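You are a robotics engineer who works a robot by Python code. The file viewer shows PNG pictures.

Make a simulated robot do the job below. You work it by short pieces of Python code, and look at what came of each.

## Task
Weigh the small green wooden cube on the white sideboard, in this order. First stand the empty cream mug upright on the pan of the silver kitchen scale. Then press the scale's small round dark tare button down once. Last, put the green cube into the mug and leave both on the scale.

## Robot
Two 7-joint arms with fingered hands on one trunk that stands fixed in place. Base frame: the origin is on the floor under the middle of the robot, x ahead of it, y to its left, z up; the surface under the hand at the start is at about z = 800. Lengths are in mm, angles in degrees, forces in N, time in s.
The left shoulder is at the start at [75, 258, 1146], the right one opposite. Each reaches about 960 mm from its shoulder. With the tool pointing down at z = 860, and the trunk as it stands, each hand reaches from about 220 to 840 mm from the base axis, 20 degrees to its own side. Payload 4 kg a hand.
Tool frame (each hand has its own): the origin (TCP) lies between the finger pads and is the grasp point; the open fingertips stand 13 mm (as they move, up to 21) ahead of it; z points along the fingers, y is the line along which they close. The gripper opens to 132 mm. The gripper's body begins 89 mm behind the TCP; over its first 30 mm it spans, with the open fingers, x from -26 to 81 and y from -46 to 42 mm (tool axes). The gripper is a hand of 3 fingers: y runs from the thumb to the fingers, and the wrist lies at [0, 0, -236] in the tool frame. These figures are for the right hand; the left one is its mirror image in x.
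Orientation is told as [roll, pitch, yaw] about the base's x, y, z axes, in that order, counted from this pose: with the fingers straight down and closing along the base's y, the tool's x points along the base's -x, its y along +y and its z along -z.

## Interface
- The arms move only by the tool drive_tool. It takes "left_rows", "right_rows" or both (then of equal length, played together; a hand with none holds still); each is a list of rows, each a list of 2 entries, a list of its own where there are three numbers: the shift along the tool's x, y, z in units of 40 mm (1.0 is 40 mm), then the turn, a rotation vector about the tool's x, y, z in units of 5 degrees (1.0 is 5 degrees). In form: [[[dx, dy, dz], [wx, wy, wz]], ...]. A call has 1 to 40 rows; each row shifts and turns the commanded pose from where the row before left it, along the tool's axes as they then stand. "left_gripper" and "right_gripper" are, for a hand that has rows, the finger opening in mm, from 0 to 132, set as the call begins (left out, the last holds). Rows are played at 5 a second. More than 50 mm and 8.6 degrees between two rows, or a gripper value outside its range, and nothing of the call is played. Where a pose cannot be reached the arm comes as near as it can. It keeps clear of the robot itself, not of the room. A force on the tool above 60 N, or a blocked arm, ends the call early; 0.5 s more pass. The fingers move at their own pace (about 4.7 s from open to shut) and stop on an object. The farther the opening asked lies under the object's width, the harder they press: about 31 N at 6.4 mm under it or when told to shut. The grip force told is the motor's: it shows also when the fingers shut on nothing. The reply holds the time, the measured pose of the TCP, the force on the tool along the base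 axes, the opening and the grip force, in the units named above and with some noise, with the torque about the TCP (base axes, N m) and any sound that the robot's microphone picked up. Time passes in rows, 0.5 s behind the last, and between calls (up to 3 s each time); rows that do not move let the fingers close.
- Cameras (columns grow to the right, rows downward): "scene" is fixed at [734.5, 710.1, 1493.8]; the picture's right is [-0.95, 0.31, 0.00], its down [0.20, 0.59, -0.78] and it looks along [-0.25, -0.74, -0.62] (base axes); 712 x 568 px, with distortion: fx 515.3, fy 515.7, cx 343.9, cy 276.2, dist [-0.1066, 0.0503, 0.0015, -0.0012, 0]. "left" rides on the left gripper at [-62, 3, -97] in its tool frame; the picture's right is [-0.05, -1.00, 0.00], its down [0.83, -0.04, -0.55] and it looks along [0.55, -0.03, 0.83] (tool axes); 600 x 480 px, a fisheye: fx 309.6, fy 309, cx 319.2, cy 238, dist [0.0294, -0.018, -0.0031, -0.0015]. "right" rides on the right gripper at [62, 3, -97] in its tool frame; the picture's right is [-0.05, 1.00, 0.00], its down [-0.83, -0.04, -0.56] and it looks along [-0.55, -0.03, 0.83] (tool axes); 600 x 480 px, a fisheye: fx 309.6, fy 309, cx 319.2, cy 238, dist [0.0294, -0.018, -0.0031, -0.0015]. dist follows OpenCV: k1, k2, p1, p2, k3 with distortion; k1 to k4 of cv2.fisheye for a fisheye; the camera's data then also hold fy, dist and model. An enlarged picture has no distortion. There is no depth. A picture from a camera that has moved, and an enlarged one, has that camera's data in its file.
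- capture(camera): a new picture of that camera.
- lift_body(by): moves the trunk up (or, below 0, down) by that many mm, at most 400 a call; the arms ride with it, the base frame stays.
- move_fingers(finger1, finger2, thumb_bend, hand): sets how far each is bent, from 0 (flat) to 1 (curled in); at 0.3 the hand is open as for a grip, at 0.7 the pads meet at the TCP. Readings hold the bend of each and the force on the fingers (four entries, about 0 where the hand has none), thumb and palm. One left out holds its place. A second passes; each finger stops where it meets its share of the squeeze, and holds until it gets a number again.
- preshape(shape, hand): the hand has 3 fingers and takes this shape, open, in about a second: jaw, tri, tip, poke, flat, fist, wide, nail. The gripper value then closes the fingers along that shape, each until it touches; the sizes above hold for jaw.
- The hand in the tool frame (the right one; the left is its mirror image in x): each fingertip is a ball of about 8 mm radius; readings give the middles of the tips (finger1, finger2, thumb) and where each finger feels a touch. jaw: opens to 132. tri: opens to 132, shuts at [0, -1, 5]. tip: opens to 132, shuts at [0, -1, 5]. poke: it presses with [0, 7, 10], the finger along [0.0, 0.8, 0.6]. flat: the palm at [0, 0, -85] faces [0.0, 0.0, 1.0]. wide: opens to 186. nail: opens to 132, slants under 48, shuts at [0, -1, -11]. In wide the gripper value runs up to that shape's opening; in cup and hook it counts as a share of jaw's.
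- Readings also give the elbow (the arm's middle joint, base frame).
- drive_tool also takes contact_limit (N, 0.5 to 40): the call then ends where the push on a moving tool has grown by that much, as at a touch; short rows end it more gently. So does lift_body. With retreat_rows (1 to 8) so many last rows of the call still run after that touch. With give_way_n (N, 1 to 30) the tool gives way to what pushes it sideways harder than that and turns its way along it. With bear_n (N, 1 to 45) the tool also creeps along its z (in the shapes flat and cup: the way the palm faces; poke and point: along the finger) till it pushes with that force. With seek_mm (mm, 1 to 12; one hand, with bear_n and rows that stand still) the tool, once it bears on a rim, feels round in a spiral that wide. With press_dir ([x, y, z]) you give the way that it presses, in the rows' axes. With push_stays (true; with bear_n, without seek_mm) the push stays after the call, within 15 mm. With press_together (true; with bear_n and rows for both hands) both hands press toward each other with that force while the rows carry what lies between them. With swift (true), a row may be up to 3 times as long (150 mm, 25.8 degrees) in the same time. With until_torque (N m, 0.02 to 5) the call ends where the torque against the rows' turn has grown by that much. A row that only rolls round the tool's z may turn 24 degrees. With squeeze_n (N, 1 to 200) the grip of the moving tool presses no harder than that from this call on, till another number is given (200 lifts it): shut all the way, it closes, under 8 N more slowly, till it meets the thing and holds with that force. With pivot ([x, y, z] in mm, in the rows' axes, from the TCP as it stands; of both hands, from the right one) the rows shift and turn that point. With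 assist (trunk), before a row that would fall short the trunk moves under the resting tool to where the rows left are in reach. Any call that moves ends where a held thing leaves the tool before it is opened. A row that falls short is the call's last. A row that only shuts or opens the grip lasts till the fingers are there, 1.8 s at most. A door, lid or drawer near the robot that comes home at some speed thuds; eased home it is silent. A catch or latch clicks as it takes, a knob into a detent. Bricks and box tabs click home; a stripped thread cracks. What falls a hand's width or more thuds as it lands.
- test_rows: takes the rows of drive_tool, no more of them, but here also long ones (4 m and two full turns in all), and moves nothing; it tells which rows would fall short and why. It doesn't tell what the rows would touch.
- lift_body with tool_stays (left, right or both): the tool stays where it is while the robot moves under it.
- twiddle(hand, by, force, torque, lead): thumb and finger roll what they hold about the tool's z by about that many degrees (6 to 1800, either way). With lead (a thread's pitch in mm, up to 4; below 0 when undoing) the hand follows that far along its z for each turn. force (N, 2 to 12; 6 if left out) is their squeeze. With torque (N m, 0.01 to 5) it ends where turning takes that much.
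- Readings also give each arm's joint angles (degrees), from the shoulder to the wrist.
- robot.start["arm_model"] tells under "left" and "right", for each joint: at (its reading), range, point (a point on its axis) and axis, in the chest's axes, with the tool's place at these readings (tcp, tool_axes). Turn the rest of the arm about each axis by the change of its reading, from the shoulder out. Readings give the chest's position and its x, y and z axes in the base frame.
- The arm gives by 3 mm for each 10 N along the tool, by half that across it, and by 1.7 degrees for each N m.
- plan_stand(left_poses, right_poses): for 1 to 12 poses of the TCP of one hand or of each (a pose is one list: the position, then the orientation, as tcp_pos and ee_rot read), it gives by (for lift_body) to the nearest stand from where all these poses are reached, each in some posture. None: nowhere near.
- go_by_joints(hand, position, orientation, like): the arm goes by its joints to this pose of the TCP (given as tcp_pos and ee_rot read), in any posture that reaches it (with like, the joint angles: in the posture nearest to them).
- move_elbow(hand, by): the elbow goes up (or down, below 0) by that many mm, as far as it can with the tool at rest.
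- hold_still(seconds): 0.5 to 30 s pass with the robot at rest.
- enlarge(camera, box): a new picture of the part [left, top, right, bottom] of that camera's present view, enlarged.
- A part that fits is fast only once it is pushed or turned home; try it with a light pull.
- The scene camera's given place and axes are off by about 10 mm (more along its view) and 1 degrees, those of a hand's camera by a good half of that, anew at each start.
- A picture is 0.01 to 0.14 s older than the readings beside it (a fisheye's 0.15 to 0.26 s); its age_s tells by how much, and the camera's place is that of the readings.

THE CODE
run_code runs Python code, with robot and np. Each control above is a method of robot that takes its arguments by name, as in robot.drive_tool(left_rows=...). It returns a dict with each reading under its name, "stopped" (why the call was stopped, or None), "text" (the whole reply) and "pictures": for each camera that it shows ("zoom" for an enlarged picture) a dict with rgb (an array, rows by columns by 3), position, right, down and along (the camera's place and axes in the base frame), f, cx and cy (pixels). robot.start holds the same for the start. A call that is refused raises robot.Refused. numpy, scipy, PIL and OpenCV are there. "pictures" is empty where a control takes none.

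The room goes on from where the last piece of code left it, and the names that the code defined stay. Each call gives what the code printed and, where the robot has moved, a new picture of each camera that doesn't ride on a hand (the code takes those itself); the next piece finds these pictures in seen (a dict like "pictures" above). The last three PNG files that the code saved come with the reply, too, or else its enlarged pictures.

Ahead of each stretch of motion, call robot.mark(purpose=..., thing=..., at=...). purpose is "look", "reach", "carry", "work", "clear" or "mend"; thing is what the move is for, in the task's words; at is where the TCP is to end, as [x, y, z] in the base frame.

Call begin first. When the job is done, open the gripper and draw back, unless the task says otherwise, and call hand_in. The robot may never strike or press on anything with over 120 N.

Request:
begin()

```text
The code runs in /workdir/runs/start0.
time_s: 0.0
left_tcp_pos: [556.6, 177.2, 1129.5]
left_ee_rot: [0.0, 0.0, 0.0]
left_force: [0.0, -0.7, -0.2]
left_moment: [0.02, -0.03, 0.01]
left_gripper_width: 131.9
left_finger_force: 0.1
left_shape: jaw
left_bend: [0.3, 0.3, 0.3]
left_finger forces: [0.0, 0.0, 0.1, 0.0, 0.1, 0.0]
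left_fingertips: [[-11.3, 73.4, 5.6], [12.0, 74.3, 5.2], [0.3, -74.5, 4.4]]
left_joint angles: [111.5, 39.1, -71.5, 84.7, -83.9, 115.3, -41.8]
left_elbow: [350.9, 450.6, 1204.6]
right_tcp_pos: [554.3, -288.0, 1201.3]
right_ee_rot: [0.1, 0.0, -0.1]
right_force: [-0.3, 0.1, -0.3]
right_moment: [-0.01, -0.01, 0.0]
right_gripper_width: 131.9
right_finger_force: 0.0
right_shape: jaw
right_bend: [0.3, 0.3, 0.3]
right_finger forces: [0.0, 0.1, 0.0, 0.0, 0.0, 0.1]
right_fingertips: [[12.2, 74.2, 5.6], [-12.2, 73.6, 5.3], [-0.3, -75.2, 4.4]]
right_joint angles: [132.6, 49.3, -91.7, 78.2, -73.6, 115.3, 122.3]
right_elbow: [286.1, -492.2, 1273.1]
trunk travel left (down, up): [-184.0, 277.0]
chest position: [41.9, -0.3, 1153.6]
chest axes: [[0.9797, 0.0005, -0.2004], [-0.0004, 1.0, 0.0004], [0.2004, -0.0003, 0.9797]]
at 0 s; pictures: scene
```

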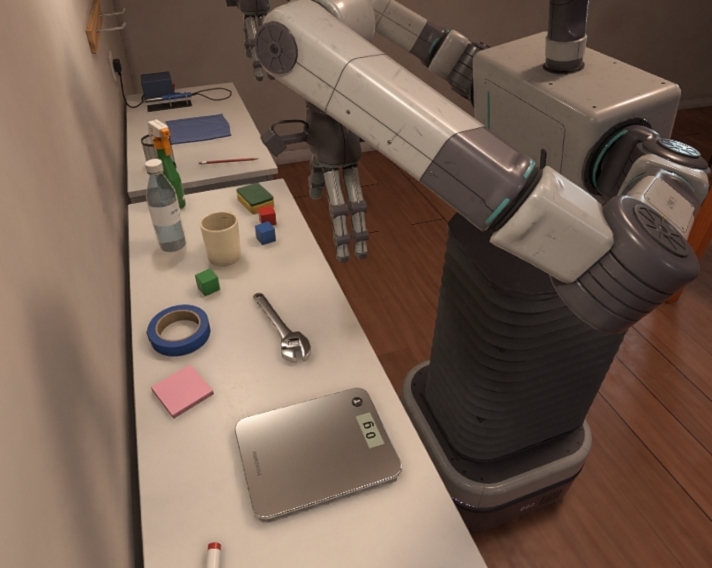

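```python
from PIL import Image
import cv2
print(robot.start.keys())
print({k:(v if k!='rgb' else v.shape) for k,v in robot.start['pictures']['scene'].items()})
print(robot.start['arm_model'])
def save(p,name,scale=1):
    im=Image.fromarray(p['rgb'])
    if scale!=1: im=im.resize((int(im.width*scale),int(im.height*scale)),Image.LANCZOS)
    im.save(name)
L0=robot.capture(camera='left'); R0=robot.capture(camera='right')
print(L0['text'])
print(L0['pictures'].keys())
save(L0['pictures']['left'],'l0.png',1.5); save(R0['pictures']['right'],'r0.png',1.5)
save(robot.start['pictures']['scene'],'s0.png',2)
```

```text
dict_keys(['stopped', 'text', 'time_s', 'left_tcp_pos', 'left_ee_rot', 'left_force', 'left_moment', 'left_gripper_width', 'left_finger_force', 'left_shape', 'left_bend', 'left_finger forces', 'left_fingertips', 'left_joint angles', 'left_elbow', 'right_tcp_pos', 'right_ee_rot', 'right_force', 'right_moment', 'right_gripper_width', 'right_finger_force', 'right_shape', 'right_bend', 'right_finger forces', 'right_fingertips', 'right_joint angles', 'right_elbow', 'trunk travel left (down, up)', 'chest position', 'chest axes', 'pictures', 'arm_model'])
{'position': array([ 734.5,  710.1, 1493.8]), 'right': array([-0.9492,  0.3147,  0.    ]), 'down': array([ 0.1967,  0.5932, -0.7806]), 'along': array([-0.2457, -0.741 , -0.625 ]), 'f': 515.3, 'cx': 343.9, 'cy': 276.2, 'fy': 515.7, 'dist': array([-0.1066,  0.0503,  0.0015, -0.0012,  0.    ]), 'model': 'radial', 'age_s': 0.031, 'rgb': (568, 712, 3)}
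{'left': {'at': [111.55, 39.12, -71.53, 84.66, -83.91, 115.29, -41.78], 'range': [[-66.0, 170.0], [-23.0, 147.0], [-147.0, 147.0], [2.0, 144.0], [-164.0, 164.0], [-115.0, 115.0], [-172.0, 172.0]], 'point': [[34.3, 185.1, 0.0], [34.3, 258.6, 0.0], [107.6, 322.9, 29.4], [292.7, 449.7, 114.2], [373.9, 391.4, 186.2], [453.7, 177.3, 313.4], [464.9, 177.3, 259.6]], 'axis': [[-0.0001, -1.0, 0.0004], [-0.3718, 0.0004, 0.9283], [-0.7203, -0.6309, -0.2882], [0.5382, -0.2462, -0.8061], [-0.5028, 0.6739, -0.5414], [0.7297, 0.6666, 0.152], [-0.2042, 0.0003, 0.9789]], 'slides': [False, False, False, False, False, False, False], 'tcp': [501.9, 177.3, 82.1], 'tool_axes': [[-0.9789, -0.0004, -0.2042], [-0.0003, 1.0, -0.0003], [0.2042, -0.0003, -0.9789]]}, 'right': {'at': [132.58, 49.26, -91.67, 78.21, -73.61, 115.32, 122.35], 'range': [[-66.0, 170.0], [-23.0, 147.0], [-147.0, 147.0], [2.0, 144.0], [-164.0, 164.0], [-115.0, 115.0], [-172.0, 172.0]], 'point': [[34.2, -184.2, 0.2], [34.2, -257.7, 0.2], [83.0, -334.9, 45.5], [214.8, -494.4, 166.6], [304.6, -464.3, 245.6], [437.7, -286.8, 383.7], [448.9, -286.8, 329.9]], 'axis': [[-0.0001, -1.0, 0.0004], [0.6803, -0.0003, -0.733], [0.4783, -0.7575, 0.4443], [-0.6638, 0.0194, 0.7477], [0.6606, 0.484, 0.5739], [-0.5238, 0.8448, -0.1094], [0.2036, -0.0006, -0.9791]], 'slides': [False, False, False, False, False, False, False], 'tcp': [485.8, -286.9, 152.4], 'tool_axes': [[-0.9791, -0.0001, -0.2036], [0.0, 1.0, -0.0006], [0.2036, -0.0006, -0.9791]]}}
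taken
dict_keys(['left'])
at 0 s; pictures: l0.png, r0.png, s0.png
```

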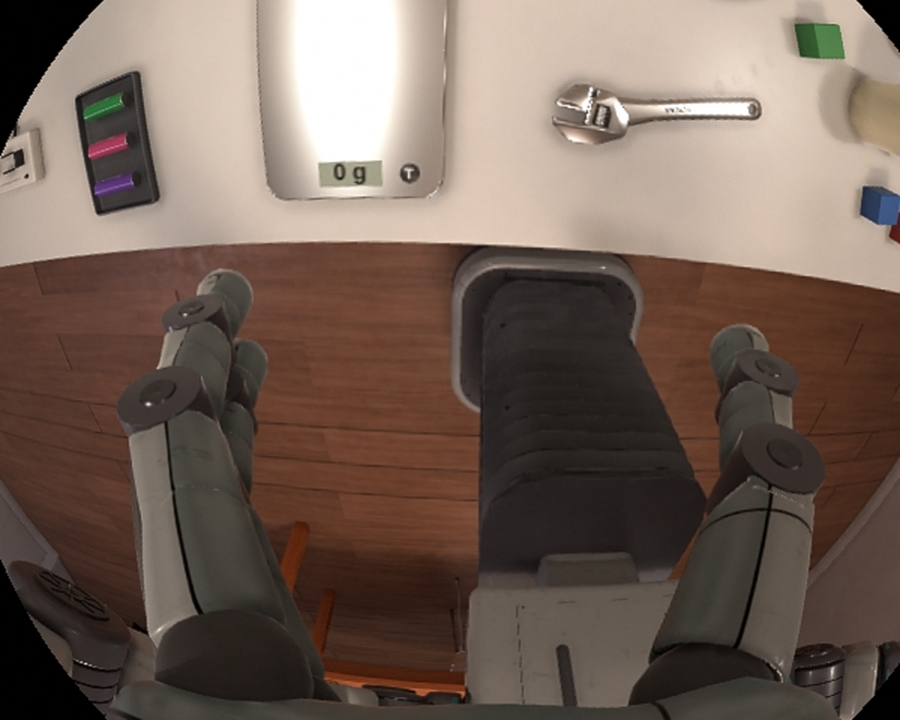

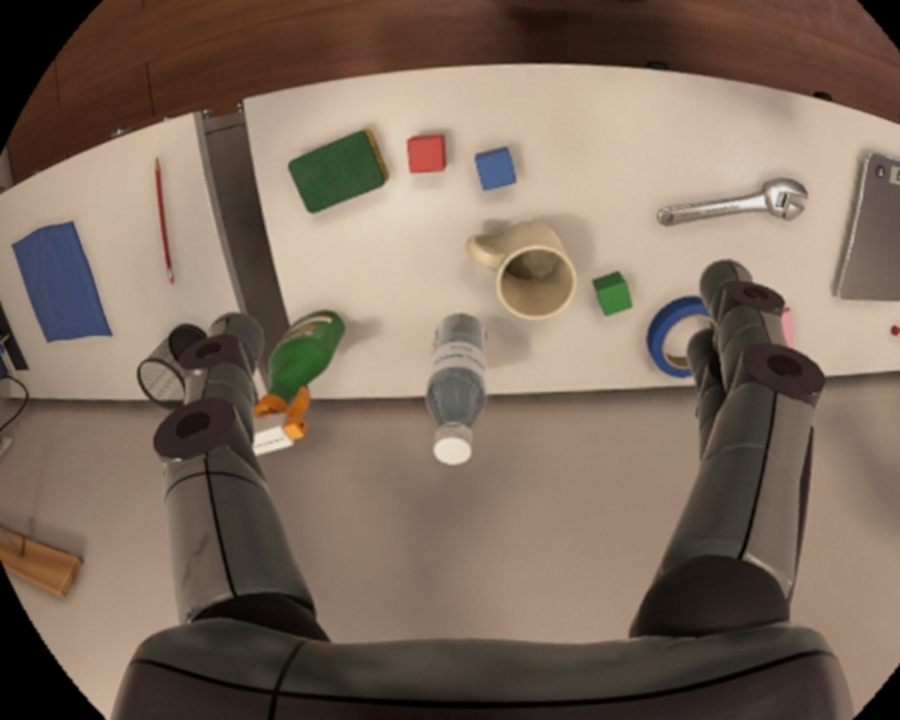

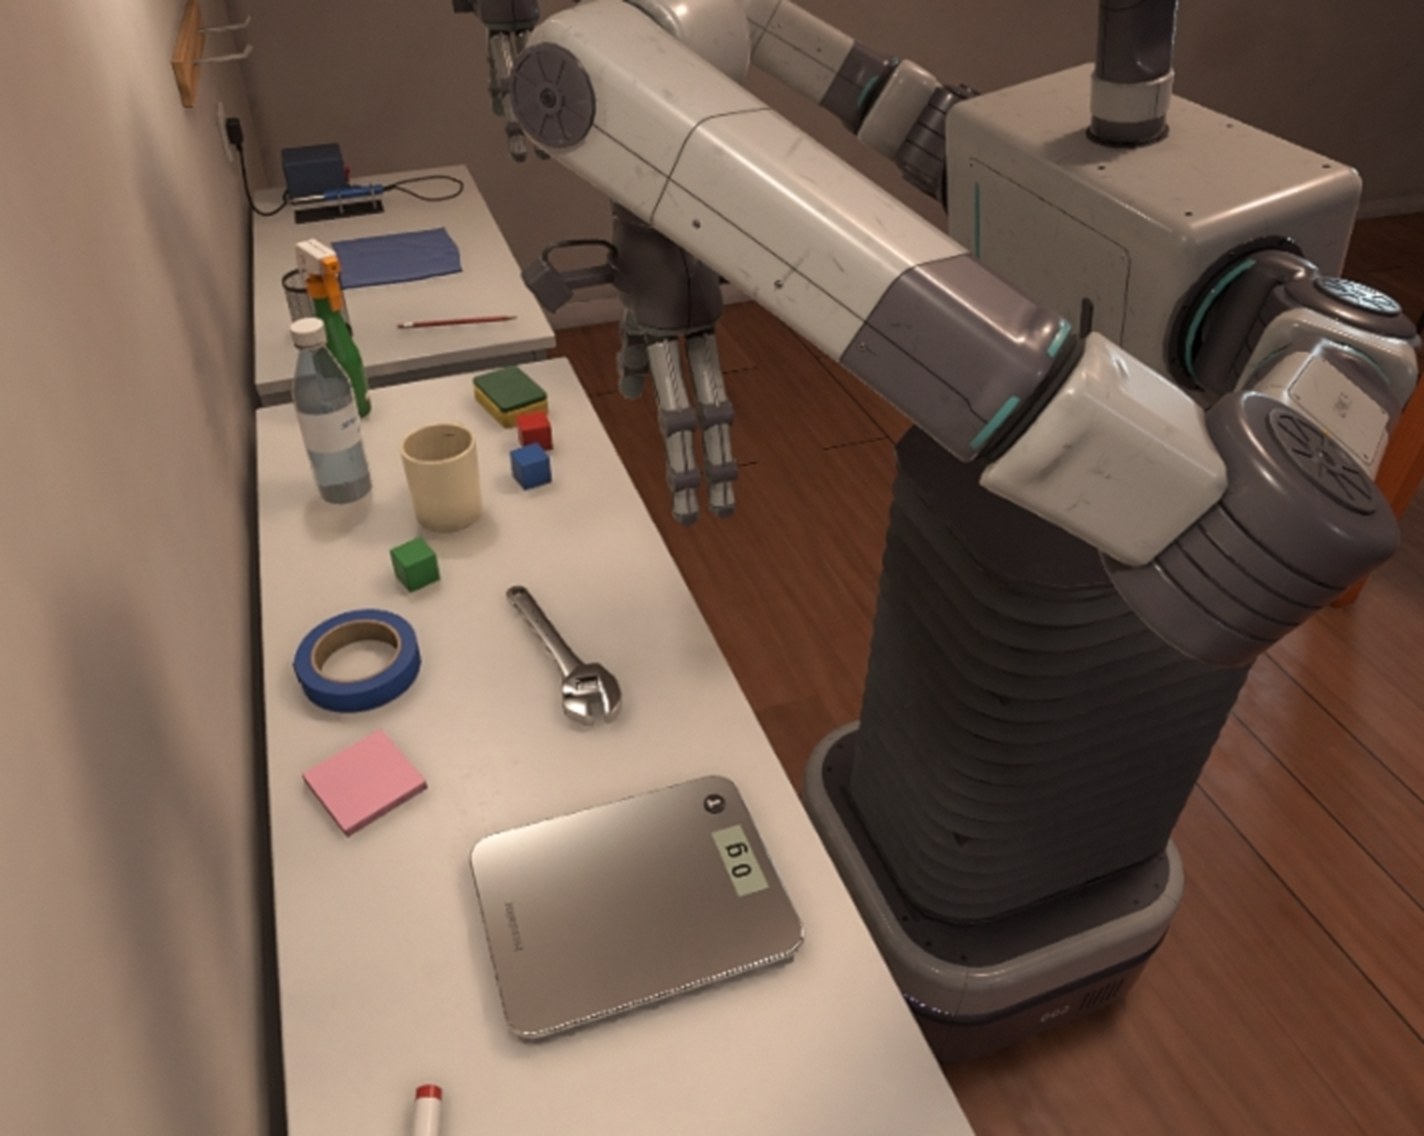

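```python
S0=robot.start['pictures']['scene']; l0=L0['pictures']['left']; r0=R0['pictures']['right']
def info(p): return {k:(v if k!='rgb' else v.shape) for k,v in p.items()}
print(info(l0)); print(info(r0))
def zoom(cam,box,name):
    z=robot.enlarge(camera=cam,box=box)['pictures']['zoom']; save(z,name); return z
zs1=zoom('scene',[170,190,300,310],'zs1.png'); print(info(zs1))
zs2=zoom('scene',[220,370,420,530],'zs2.png'); print(info(zs2))
zr1=zoom('right',[290,110,440,230],'zr1.png'); print(info(zr1))
```

```text
{'position': array([ 617.8,  179.5, 1226.7]), 'right': array([ 0.0522, -0.9986, -0.0017]), 'down': array([-0.8313, -0.0444,  0.554 ]), 'along': array([-0.5534, -0.0276, -0.8325]), 'f': 309.6, 'cx': 319.2, 'cy': 238.0, 'fy': 309.0, 'dist': array([ 0.0294, -0.018 , -0.0031, -0.0015]), 'model': 'fisheye', 'age_s': 0.195, 'rgb': (480, 600, 3)}
{'position': array([ 490.9, -285. , 1297.6]), 'right': array([ 5.190e-02,  9.987e-01, -4.000e-04]), 'down': array([ 0.833 , -0.0431,  0.5516]), 'along': array([ 0.5508, -0.029 , -0.8341]), 'f': 309.6, 'cx': 319.2, 'cy': 238.0, 'fy': 309.0, 'dist': array([ 0.0294, -0.018 , -0.0031, -0.0015]), 'model': 'fisheye', 'age_s': 0.209, 'rgb': (480, 600, 3)}
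{'position': array([ 734.5,  710.1, 1493.8]), 'right': array([-0.9492,  0.3147,  0.    ]), 'down': array([ 0.1967,  0.5932, -0.7806]), 'along': array([-0.2457, -0.741 , -0.625 ]), 'f': 2420.5, 'cx': 873.2, 'cy': 410.7, 'age_s': 0.031, 'rgb': (571, 712, 3)}
{'position': array([ 734.5,  710.1, 1493.8]), 'right': array([-0.9492,  0.3147,  0.    ]), 'down': array([ 0.1967,  0.5932, -0.7806]), 'along': array([-0.2457, -0.741 , -0.625 ]), 'f': 1769.5, 'cx': 440.0, 'cy': -323.0, 'age_s': 0.031, 'rgb': (571, 712, 3)}
{'position': array([ 490.9, -285. , 1297.6]), 'right': array([ 5.190e-02,  9.987e-01, -4.000e-04]), 'down': array([ 0.833 , -0.0431,  0.5516]), 'along': array([ 0.5508, -0.029 , -0.8341]), 'f': 1122.9, 'cx': 112.2, 'cy': 573.2, 'age_s': 0.209, 'rgb': (600, 600, 3)}
at 0 s; pictures: zs1.png, zs2.png, zr1.png
```

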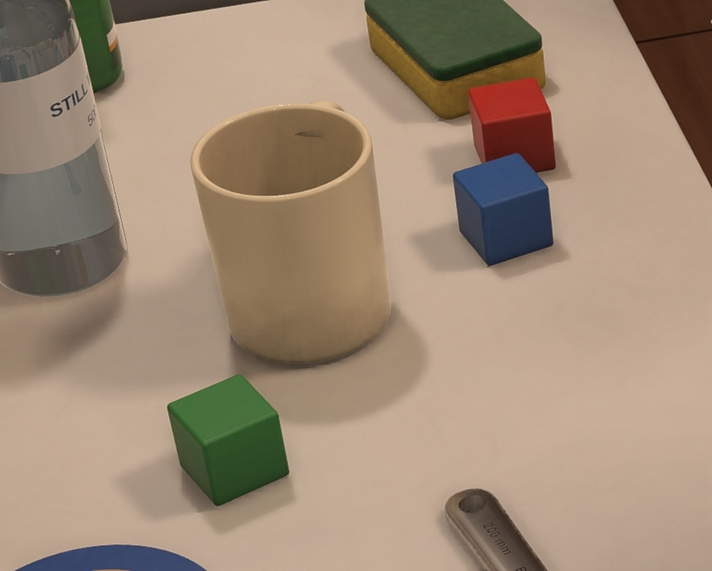

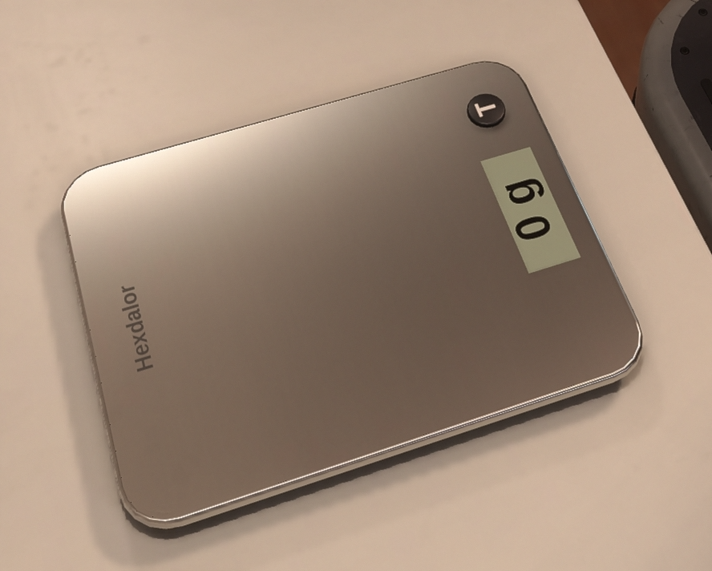

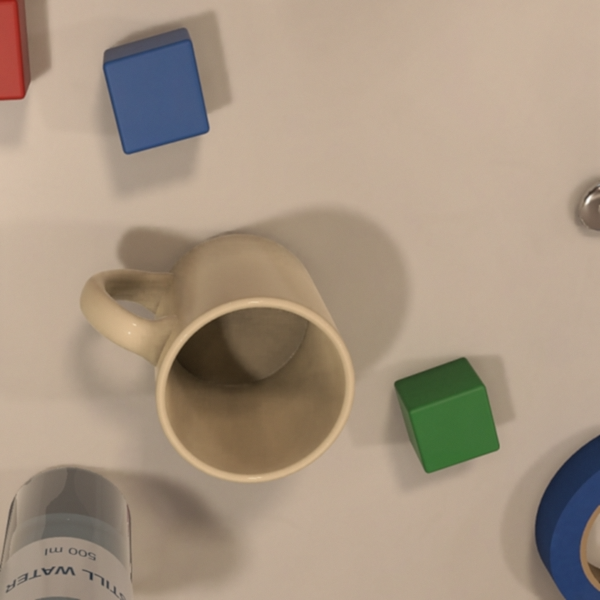

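```python
zl1=zoom('left',[160,0,320,145],'zl1.png'); print(info(zl1))
zl2=zoom('left',[470,0,600,170],'zl2.png'); print(info(zl2))
zr2=zoom('right',[420,70,600,230],'zr2.png'); print(info(zr2))
```

```text
{'position': array([ 617.8,  179.5, 1226.7]), 'right': array([ 0.0522, -0.9986, -0.0017]), 'down': array([-0.8313, -0.0444,  0.554 ]), 'along': array([-0.5534, -0.0276, -0.8325]), 'f': 772.2, 'cx': 578.6, 'cy': 838.9, 'age_s': 0.195, 'rgb': (600, 600, 3)}
{'position': array([ 617.8,  179.5, 1226.7]), 'right': array([ 0.0522, -0.9986, -0.0017]), 'down': array([-0.8313, -0.0444,  0.554 ]), 'along': array([-0.5534, -0.0276, -0.8325]), 'f': 315.3, 'cx': -76.4, 'cy': 676.0, 'age_s': 0.195, 'rgb': (600, 600, 3)}
{'position': array([ 490.9, -285. , 1297.6]), 'right': array([ 5.190e-02,  9.987e-01, -4.000e-04]), 'down': array([ 0.833 , -0.0431,  0.5516]), 'along': array([ 0.5508, -0.029 , -0.8341]), 'f': 512.8, 'cx': -172.7, 'cy': 538.2, 'age_s': 0.209, 'rgb': (600, 600, 3)}
at 0 s; pictures: zl1.png, zl2.png, zr2.png
```

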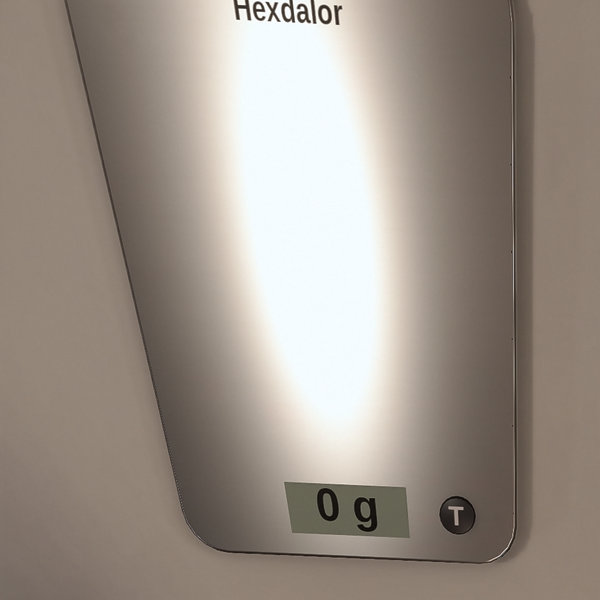

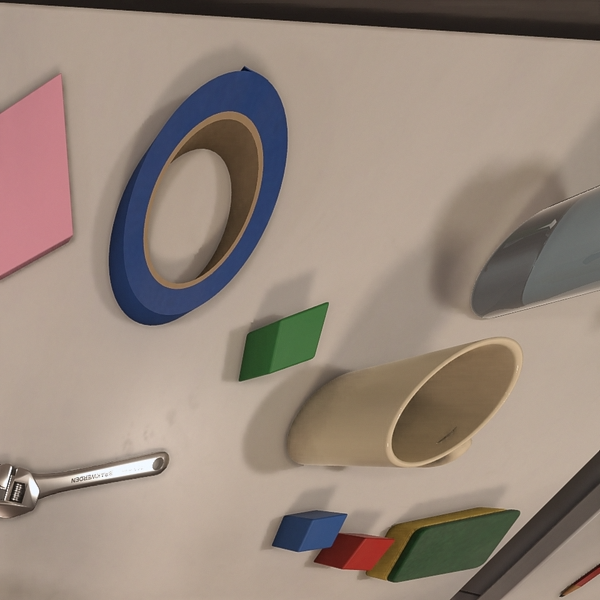

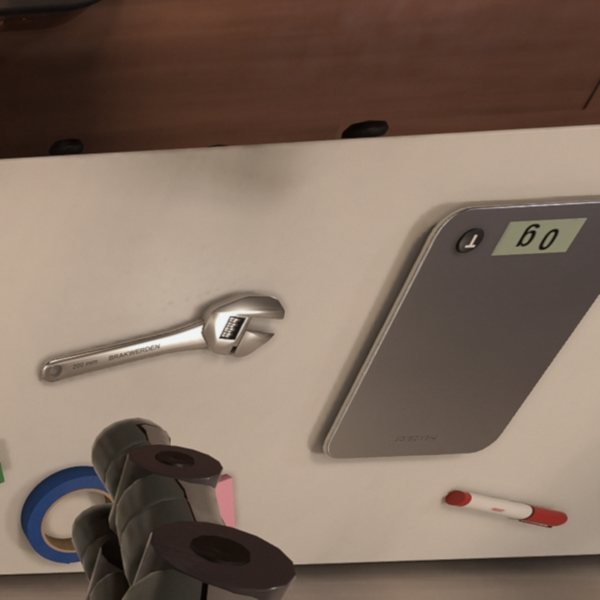

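```python
from scipy.spatial.transform import Rotation as Rot
from scipy.optimize import least_squares
np.set_printoptions(precision=1,suppress=True,linewidth=150)
def camray(p,u,v):
    if 'dist' in p and p.get('model')=='fisheye':
        K=np.array([[p['f'],0,p['cx']],[0,p['fy'],p['cy']],[0,0,1.]])
        x,y=cv2.fisheye.undistortPoints(np.array([[[u,v]]],float),K,np.array(p['dist'],float))[0,0]
    elif 'dist' in p:
        K=np.array([[p['f'],0,p['cx']],[0,p['fy'],p['cy']],[0,0,1.]])
        x,y=cv2.undistortPoints(np.array([[[u,v]]],float),K,np.array(p['dist'],float))[0,0]
    else:
        x,y=(u-p['cx'])/p['f'],(v-p['cy'])/p['f']
    d=np.array([x,y,1.]); return d/np.linalg.norm(d)
def camR(p):
    M=np.array([p['right'],p['down'],p['along']]).T
    U,_,V=np.linalg.svd(M); return U@V
def ray(p,u,v,c=None):
    R=camR(p); o=np.array(p['position'],float)
    if c is not None:
        o=o+R@c[:3]; R=R@Rot.from_rotvec(np.radians(c[3:])).as_matrix()
    return o,R@camray(p,u,v)
def onz(p,u,v,z,c=None):
    o,d=ray(p,u,v,c); return o+d*(z-o[2])/d[2]
def tri(rs):
    A=np.zeros((3,3));b=np.zeros(3)
    for o,d in rs:
        M=np.eye(3)-np.outer(d,d);A+=M;b+=M@o
    X=np.linalg.solve(A,b)
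    return X,[round(float(np.linalg.norm(np.cross(X-o,d))),1) for o,d in rs]
obs={
 'button':[('s',zs2,486,109),('l',zl1,457.5,515.5),('r',zr2,471,241)],
 'lcd_far_r':[('s',zs2,481,161),('l',zl1,406,487.5),('r',zr2,491,256)],
 'lcd_near_r':[('s',zs2,530,147),('l',zl1,410,537.5),('r',zr2,510,222)],
 'lcd_near_l':[('s',zs2,581,258),('l',zl1,293,532.5),('r',zr2,587,218)],
 'lcd_far_l':[('s',zs2,529,273.5),('l',zl1,284,482),('r',zr2,565,252)],
 'wr_hole':[('s',zs1,471,502),('l',zl2,158,463.5),('r',zr2,53,372)],
 'g_far_r':[('s',zs1,168,405),('r',zr1,427,473),('l',zl2,329,302)],
 'g_far_l':[('s',zs1,204,445),('r',zr1,499,448),('l',zl2,279,320)],
 'g_near_l':[('s',zs1,278,413),('r',zr1,485,388),('l',zl2,271,372)],
 'g_near_r':[('s',zs1,240,375),('r',zr1,410,411),('l',zl2,314,357)],
 'g_near_l_b':[('s',zs1,289,473),('r',zr1,466,358),('l',zl2,239,381)],
 'g_far_l_b':[('s',zs1,218,505),('l',zl2,245,334)],
 'b_far_r':[('s',zs1,454,173),('r',zr1,125,154)],
 'b_far_l':[('s',zs1,482,207),('r',zr1,209,131)],
 'b_near_l':[('s',zs1,548,187),('r',zr1,191,40)],
 'b_near_r':[('s',zs1,518,153),('r',zr1,104,65)],
}
for k,v in obs.items(): print(k,*tri([ray(p,u,w) for _,p,u,w in v]))
def BA(obs):
    keys=list(obs); X0=np.array([tri([ray(p,u,w) for _,p,u,w in obs[k]])[0] for k in keys])
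    sig={'s':np.array([8,8,14,.8,.8,.8]),'l':np.array([4,4,6,.5,.5,.5]),'r':np.array([4,4,6,.5,.5,.5])}
    def res(x):
        C={'s':x[:6],'l':x[6:12],'r':x[12:18]}; X=x[18:].reshape(-1,3); r=[C[c]/sig[c] for c in C]
        for k,Xi in zip(keys,X):
            for c,p,u,w in obs[k]:
                o,d=ray(p,u,w,C[c]); r.append(np.cross(Xi-o,d)/0.7)
        return np.concatenate(r)
    s=least_squares(res,np.r_[np.zeros(18),X0.ravel()]); x=s.x
    C={'s':x[:6],'l':x[6:12],'r':x[12:18]}
    return C,dict(zip(keys,x[18:].reshape(-1,3)))
C,P=BA(obs); print(C)
for k in P: print(k,P[k],tri([ray(p,u,w,C[c]) for c,p,u,w in obs[k]])[1])
```

```text
button [545.2 230.5 825.2] [7.4, 8.9, 2.8]
lcd_far_r [556.6 255.3 823.4] [7.2, 9.1, 2.9]
lcd_near_r [533.2 254.9 823.4] [6.8, 8.7, 2.9]
lcd_near_l [532.7 313.9 822.6] [6.2, 8.6, 2.8]
lcd_far_l [556.2 314.3 822.5] [6.7, 9.2, 3.0]
wr_hole [640.5 -81.3 813. ] [12.8, 9.2, 4.1]
g_far_r [ 754.4 -153.9  838.2] [14.3, 7.5, 6.8]
g_far_l [ 742.9 -121.4  837.5] [14.5, 6.9, 7.8]
g_near_l [ 710.6 -132.7  839.9] [13.4, 6.3, 7.2]
g_near_r [ 722.  -164.9  839. ] [14.5, 7.7, 6.9]
g_near_l_b [ 710.5 -132.3  806.6] [13.9, 6.3, 7.7]
g_far_l_b [ 745.3 -119.4  808. ] [11.2, 11.2]
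b_far_r [ 605.9 -288.5  848.2] [11.2, 11.2]
b_far_l [ 598.9 -255.9  848.1] [10.9, 10.9]
b_near_l [ 566.  -262.2  849.5] [10.3, 10.3]
b_near_r [ 573.2 -294.6  850.1] [10.9, 10.9]
{'s': array([ 5.5,  2.8,  4.9, -0.5,  0.8,  0. ]), 'l': array([ 1.7, -2.9,  0.3,  0. , -0.6,  0.1]), 'r': array([ 0.9,  0.4, -6.2, -0.1,  0.1, -0.7])}
button [538.7 238.6 816.8] [0.1, 0.1, 0.1]
lcd_far_r [550.4 263.6 815.4] [0.1, 0.1, 0.2]
lcd_near_r [526.6 263.4 814.8] [0.1, 0.2, 0.1]
lcd_near_l [526.2 323.  814.5] [0.1, 0.3, 0.2]
lcd_far_l [550.1 323.2 814.9] [0.2, 0.2, 0.1]
wr_hole [634.6 -75.7 805. ] [0.6, 0.9, 0.7]
g_far_r [ 748.2 -147.7  833. ] [0.3, 0.1, 0.4]
g_far_l [ 736.8 -115.1  832.3] [0.7, 0.4, 0.7]
g_near_l [ 704.7 -126.7  833.8] [0.6, 0.2, 0.5]
g_near_r [ 716.  -159.1  832.7] [0.3, 0.4, 0.5]
g_near_l_b [ 704.6 -126.5  799.8] [0.2, 0.1, 0.2]
g_far_l_b [ 736.2 -111.7  802.1] [0.3, 0.3]
b_far_r [ 597.  -285.4  832.9] [0.1, 0.1]
b_far_l [ 589.9 -251.8  833.2] [0.2, 0.2]
b_near_l [ 556.3 -258.8  833.1] [0.1, 0.1]
b_near_r [ 563.7 -292.4  833.3] [0.0, 0.0]
at 0 s; pictures: none, as the robot has not moved
```

```python
def proj(p,X,c=None):
    R=camR(p); o=np.array(p['position'],float)
    if c is not None:
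        o=o+R@c[:3]; R=R@Rot.from_rotvec(np.radians(c[3:])).as_matrix()
    Xc=(np.atleast_2d(X)-o)@R
    if p.get('model')=='fisheye':
        K=np.array([[p['f'],0,p['cx']],[0,p['fy'],p['cy']],[0,0,1.]])
        return cv2.fisheye.projectPoints(Xc[None],np.zeros(3),np.zeros(3),K,np.array(p['dist'],float))[0][0]
    if 'dist' in p:
        K=np.array([[p['f'],0,p['cx']],[0,p['fy'],p['cy']],[0,0,1.]])
        return cv2.projectPoints(Xc,np.zeros(3),np.zeros(3),K,np.array(p['dist'],float))[0][:,0]
    return np.c_[Xc[:,0]/Xc[:,2]*p['f']+p['cx'],Xc[:,1]/Xc[:,2]*p['f']+p['cy']]
rim=[('s',zs1,u,v) for u,v in [(191,163),(372,140),(285,103.5),(275,201),(215,127),(345,180)]]+[('r',zr1,u,v) for u,v in [(156,392),(354,388),(255,298),(252,483)]]+[('l',zl2,u,v) for u,v in [(522,358),(386,445),(503,337),(410,467)]]
def rr(x):
    return [np.linalg.norm(onz(p,u,v,x[2],C[c])[:2]-x[:2])-x[3] for c,p,u,v in rim]
s=least_squares(rr,[680,-220,890,40]); print('rim',s.x,s.fun)
mug=s.x
for u,v in [(310,363),(232,335),(391,315)]: print('base',onz(zs1,u,v,801,C['s']),np.linalg.norm(onz(zs1,u,v,801,C['s'])[:2]-mug[:2]))
print('base r',onz(zr1,235,233,801,C['r']))
for z in (850,870,880): print('handle tip',onz(zr1,81,300,z,C['r']),onz(zr1,150,340,z,C['r']))
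print('scale edge')
for u,v in [(100,163),(470,63),(525,82),(638,318),(620,371),(175,519),(120,490),(63,213)]: print(onz(zs2,u,v,815,C['s']))
print('bottle cap',tri([ray(S0,307/2,327/2,C['s']),ray(r0,453/1.5,450/1.5,C['r'])]))
print('spray',tri([ray(S0,316/2,247/2,C['s']),ray(r0,270/1.5,441/1.5,C['r'])]))
print('table far edge',onz(S0,258/2,500/2,799,C['s']),onz(S0,283/2,1050/2,799,C['s']),'near',onz(S0,600/2,420/2,799,C['s']),onz(S0,930/2,1050/2,799,C['s']))
print('tape',onz(S0,357/2,650/2,823,C['s']), onz(S0,365/2,609/2,823,C['s']))
# overlay
def overlay(p,c,pts,name,scale=1):
    im=cv2.resize(p['rgb'],None,fx=scale,fy=scale,interpolation=cv2.INTER_CUBIC).copy()
    for q in proj(p,np.array(pts,float),c):
        if np.all(np.abs(q)<5000): cv2.circle(im,(int(round((q[0]+.5)*scale-.5)),int(round((q[1]+.5)*scale-.5))),1,(255,0,0),-1)
    Image.fromarray(im).save(name)
def circ(x,y,z,r,n=48): t=np.linspace(0,2*np.pi,n,endpoint=False); return np.c_[x+r*np.cos(t),y+r*np.sin(t),np.full(n,z)]
pts=np.r_[circ(*mug),circ(mug[0],mug[1],800,mug[3])]
overlay(zs1,C['s'],pts,'o1.png');overlay(zr1,C['r'],pts,'o2.png');overlay(zl2,C['l'],pts,'o3.png')
```

```text
rim [ 677.9 -237.2  892.1   39.6] [ 0.4  0.1  0.4  0.4 -0.4 -0.3 -0.5 -0.2  0.8 -0.2  0.  -0.4  0.3 -0.2]
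base [ 684.1 -199.6  801. ] 38.1002756681489
base [ 715.2 -232.2  801. ] 37.58735898304938
base [ 642.3 -224.3  801. ] 37.851890501648576
base r [ 640.5 -237.6  801. ]
handle tip [ 651.  -305.7  850. ] [ 669.7 -277.4  850. ]
handle tip [ 643.8 -304.8  870. ] [ 661.6 -277.7  870. ]
handle tip [ 640.2 -304.3  880. ] [ 657.6 -277.8  880. ]
scale edge
[713.  209.6 815. ]
[536.3 209.8 815. ]
[515.6 228.6 815. ]
[514.7 357.2 815. ]
[531.2 376.6 815. ]
[715.5 377.6 815. ]
[733.1 359.9 815. ]
[733.1 230.2 815. ]
bottle cap (array([ 785.8, -321. , 1005.1]), [0.5, 0.5])
spray (array([ 763.6, -488.6, 1020.9]), [3.4, 3.4])
table far edge [ 884.3 -332.6  799. ] [881.8 329.2 799. ] near [ 468.5 -371.4  799. ] [466.1 468.2 799. ]
tape [793.9 -21.8 823. ] [781.4 -76.6 823. ]
at 0 s; pictures: o1.png, o2.png, o3.png
```

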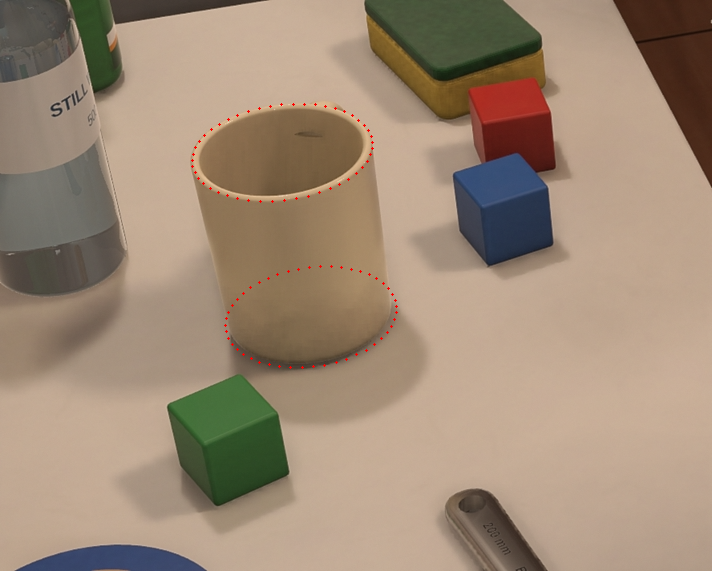

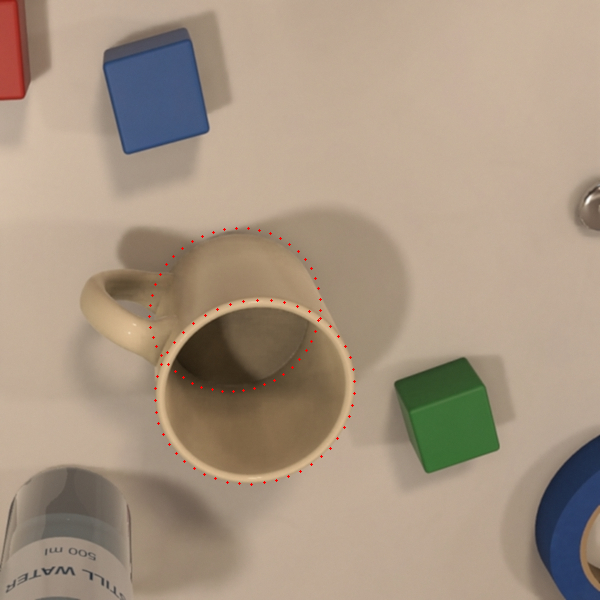

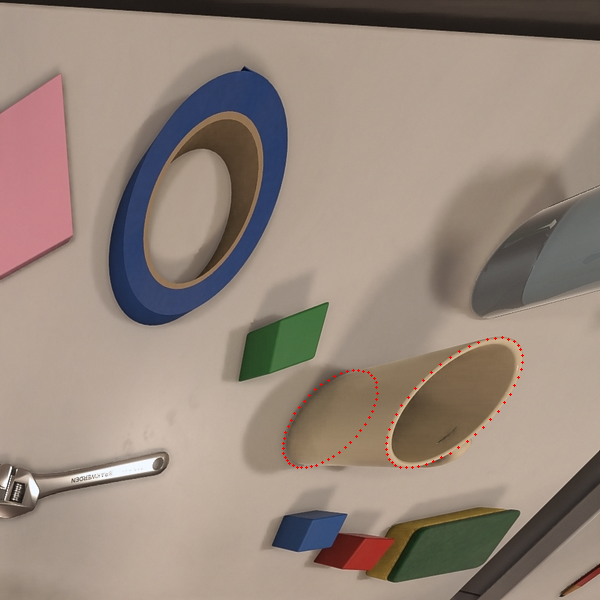

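```python
R0m=np.diag([-1.,1,-1])
def Rof(rpy): return Rot.from_euler('xyz',rpy,degrees=True).as_matrix()@R0m
def rpyof(R): return Rot.from_matrix(R@R0m).as_euler('xyz',degrees=True)
def rows_from(poses):
    rows=[]
    for (p0,Ra),(p1,Rb) in zip(poses[:-1],poses[1:]):
        rows.append([list(map(float,Ra.T@(np.array(p1)-np.array(p0))/40)),list(map(float,Rot.from_matrix(Ra.T@Rb).as_rotvec(degrees=True)/5))])
    return rows
st=robot.start
Lc=(np.array(st['left_tcp_pos']),Rof(st['left_ee_rot'])); Rc=(np.array(st['right_tcp_pos']),Rof(st['right_ee_rot']))
for name,poses in [('L cube vert',[[726,-137,828,0,0,-70]]),('L cube 15',[[726,-137,828,0,-15,-70]]),('L cube 25',[[726,-137,828,0,-25,-70]]),('L mug vert',[[678,-237,865,0,0,-70]]),('L mug 30',[[678,-237,865,0,-30,-70]])]:
    try: print(name,robot.plan_stand(left_poses=poses)['text'])
    except Exception as e: print(name,'ERR',e)
for name,poses in [('R scale vert',[[635,285,925,0,0,45]]),('R scale 10',[[635,285,925,0,-10,45]]),('R scale 20',[[635,285,925,0,-20,45]])]:
    try: print(name,robot.plan_stand(right_poses=poses)['text'])
    except Exception as e: print(name,'ERR',e)
t=robot.test_rows(left_rows=rows_from([Lc,([660,-190,960],Rof([0,-35,-70])),([678,-237,865],Rof([0,-35,-70])),([678,-237,930],Rof([0,-35,-70])),([645,295,930],Rof([0,-35,-35])),([645,295,881],Rof([0,-35,-35]))]))
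print(t)
zf=zoom('scene',[250,100,400,275],'zf.png')
```

```text
L cube vert by: None
L cube 15 by: -100.0
L cube 25 by: -100.0
L mug vert by: None
L mug 30 by: -100.0
R scale vert by: None
R scale 10 by: None
R scale 20 by: None
{'stopped': None, 'text': 'every row is in reach\nleft fingertips at the last pose, as now bent (base frame): [[695.0, 348.0, 885.0], [679.0, 359.0, 871.0], [601.0, 232.0, 879.0]]', 'every row is in reach': '', 'left fingertips at the last pose, as now bent (base frame)': [[695.0, 348.0, 885.0], [679.0, 359.0, 871.0], [601.0, 232.0, 879.0]], 'pictures': {}}
at 0 s; pictures: scene, zf.png
```

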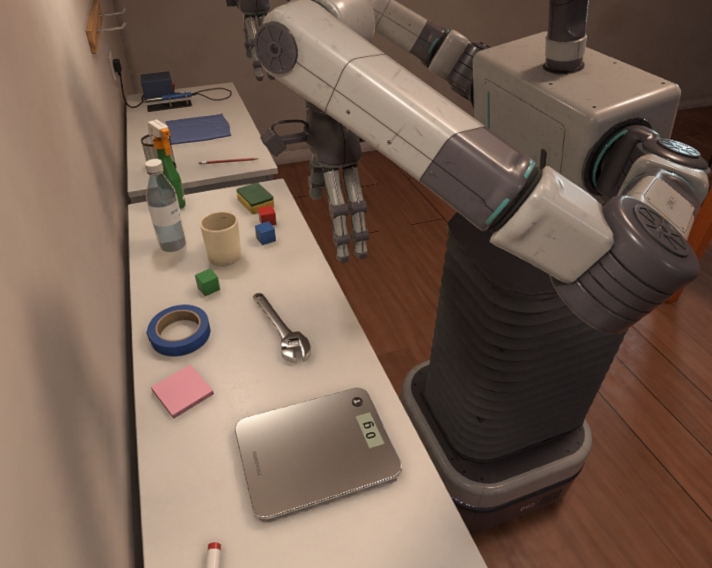

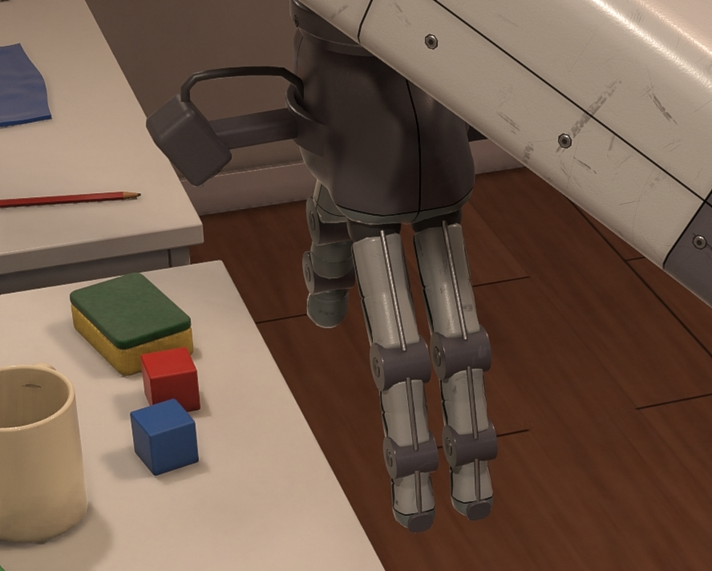

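```python
def T(poses,start=Lc,hand='left'):
    rows=rows_from([start]+[(p,Rof(o)) for p,o in poses])
    return robot.test_rows(**{hand+'_rows':rows})['text']
for tilt in (20,25,30,35):
    print('mug',tilt,T([([665,-205,945],[0,-tilt,-72]),([678,-237,865],[0,-tilt,-72]),([678,-237,900],[0,-tilt,-72])]).split('\n')[:-1])
for tilt in (15,20,25,30):
    print('cube',tilt,T([([716,-110,900],[0,-tilt,-70]),([726,-137,826],[0,-tilt,-70])]).split('\n')[:-1])
for tilt in (10,15,20,25):
    print('cube yaw20',tilt,T([([700,-146,900],[0,-tilt,20]),([726,-137,826],[0,-tilt,20])]).split('\n')[:-1])
```

```text
mug 20 ['left hand would fall short: row 2 (row 2: joint 2 at its end (1 is at the shoulder); short by 10.0 mm and 0.0 degrees; another posture of the arm reaches the last pose; with assist the robot looks for a place from which the rows are in reach)']
mug 25 ['every row is in reach']
mug 30 ['every row is in reach']
mug 35 ['every row is in reach']
cube 15 ['left hand would fall short: row 2 (row 2: joint 2, 4 at its end (1 is at the shoulder); short by 10.0 mm and 0.0 degrees; another posture of the arm reaches the last pose; with assist the robot looks for a place from which the rows are in reach)']
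cube 20 ['every row is in reach']
cube 25 ['every row is in reach']
cube 30 ['every row is in reach']
cube yaw20 10 ['left hand would fall short: row 1, 2 (row 1: joint 2 at its end (1 is at the shoulder); short by 10.0 mm and 1.0 degrees; the last pose is in reach with the trunk moved by -50.0 mm; with assist the robot looks for a place from which the rows are in reach)']
cube yaw20 15 ['left hand would fall short: row 2 (row 2: joint 2 at its end (1 is at the shoulder); short by 59.0 mm and 0.0 degrees; the last pose is in reach with the trunk moved by -150.0 mm; with assist the robot looks for a place from which the rows are in reach)']
cube yaw20 20 ['left hand would fall short: row 2 (row 2: joint 2 at its end (1 is at the shoulder); short by 20.0 mm and 0.0 degrees; another posture of the arm reaches the last pose; with assist the robot looks for a place from which the rows are in reach)']
cube yaw20 25 ['every row is in reach']
at 0 s; pictures: scene
```

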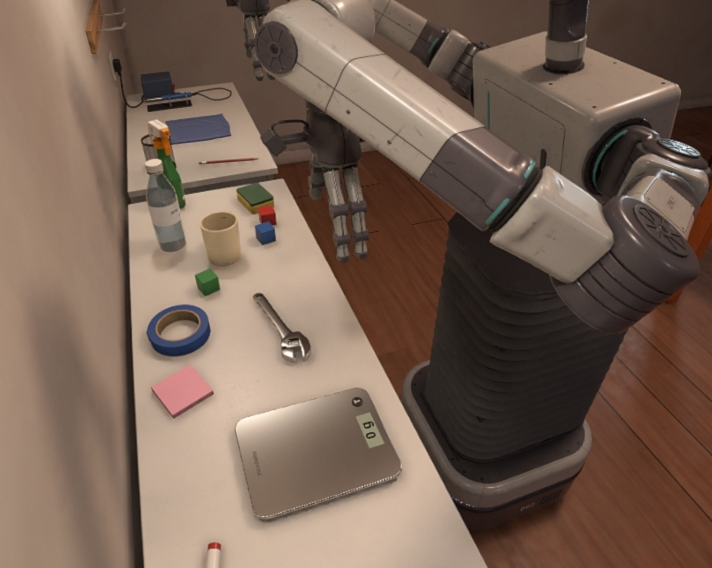

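```python
from scipy.spatial.transform import Slerp
from scipy.special import comb
def bez(ctrl,t):
    ctrl=np.array(ctrl,float); n=len(ctrl)-1; t=np.atleast_1d(t)[:,None]
    return sum(comb(n,i)*t**i*(1-t)**(n-i)*ctrl[i] for i in range(n+1))
def prof(n,ramp=0.3):
    t=(np.arange(n)+.5)/n; v=np.minimum(1,np.minimum(t,1-t)/ramp); v=np.sin(v*np.pi/2)
    return np.r_[0,np.cumsum(v)]/v.sum()
def path(start,ctrl,R1,step=42,astep=7,nmin=3,rspan=(0,1),ramp=0.3):
    p0,Ra=start; tt=np.linspace(0,1,400); pts=bez([p0]+list(ctrl),tt)
    s=np.r_[0,np.cumsum(np.linalg.norm(np.diff(pts,axis=0),axis=1))]+1e-9*tt
    sl=Slerp([0,1],Rot.from_matrix([Ra,R1]))
    for n in range(nmin,41):
        u=prof(n,ramp); ps=np.c_[[np.interp(u*s[-1],s,pts[:,k]) for k in range(3)]].T
        w=np.clip((u-rspan[0])/(rspan[1]-rspan[0]),0,1); Rs=sl(w).as_matrix()
        poses=list(zip(ps,Rs)); rows=rows_from(poses)
        if max(np.linalg.norm(r[0])*40 for r in rows)<=step and max(np.linalg.norm(r[1])*5 for r in rows)<=astep: return rows,poses
    raise ValueError('too long')
def show(r):
    print('stopped:',r['stopped'])
    print('\n'.join(l for l in r['text'].split('\n') if not l.startswith('right_')))
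def meas(r): return (np.array(r['left_tcp_pos'],float),Rof(r['left_ee_rot']))
Rm=Rof([0,-32,-76])
mugc=np.array([677.9,-237.2,864.])
gp=mugc-Rm[:,2]*11
pre=gp-Rm[:,2]*50+np.array([0,0,30])
print(gp,pre)
rows,poses=path(Lc,[pre+np.array([-20,70,130]),pre],Rm,rspan=(0,0.95))
print(len(rows))
t=robot.test_rows(left_rows=rows+rows_from([poses[-1],(gp,Rm)]))['text']; print(t)
if t.startswith('every'):
    robot.mark(purpose='reach',thing='empty cream mug',at=[float(x) for x in gp])
    r=robot.drive_tool(left_rows=rows,left_gripper=108); show(r); cmd=poses[-1]
    l1=robot.capture(camera='left')['pictures']['left']; save(l1,'l1.png',1.5)
    overlay(l1,C['l'],pts,'o1.png',2)
```

```text
[ 676.5 -231.5  873.3] [ 670.1 -205.8  945.7]
16
every row is in reach
left fingertips at the last pose, as now bent (base frame): [[749.0, -226.0, 877.0], [744.0, -207.0, 864.0], [602.0, -252.0, 872.0]]
stopped: None
time_s: 4.4
left_tcp_pos: [667.7, -206.6, 948.4]
left_ee_rot: [0.0, -31.9, -76.0]
left_force: [-0.4, 0.3, 0.1]
left_moment: [-0.01, -0.01, 0.0]
left_gripper_width: 106.8
left_finger_force: 0.1
left_shape: jaw
left_bend: [0.37, 0.37, 0.38]
left_finger forces: [0.0, 0.0, 0.0, 0.1, 0.0, 0.0]
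left_fingertips: [[-11.6, 61.7, 5.0], [12.0, 61.4, 5.8], [-0.1, -63.4, 4.1]]
left_joint angles: [95.3, -1.7, -79.6, 48.2, -86.3, 65.4, -120.0]
left_elbow: [413.6, 215.0, 1117.2]
left joints allow a turn about the tool's z of: [50.0, -290.0]
trunk travel left (down, up): [-184.0, 277.0]
chest position: [42.1, -2.9, 1152.9]
chest axes: [[0.9798, 0.0003, -0.2], [0.0, 1.0, 0.0017], [0.2, -0.0016, 0.9798]]
at 4 s; pictures: scene, l1.png, o1.png
```

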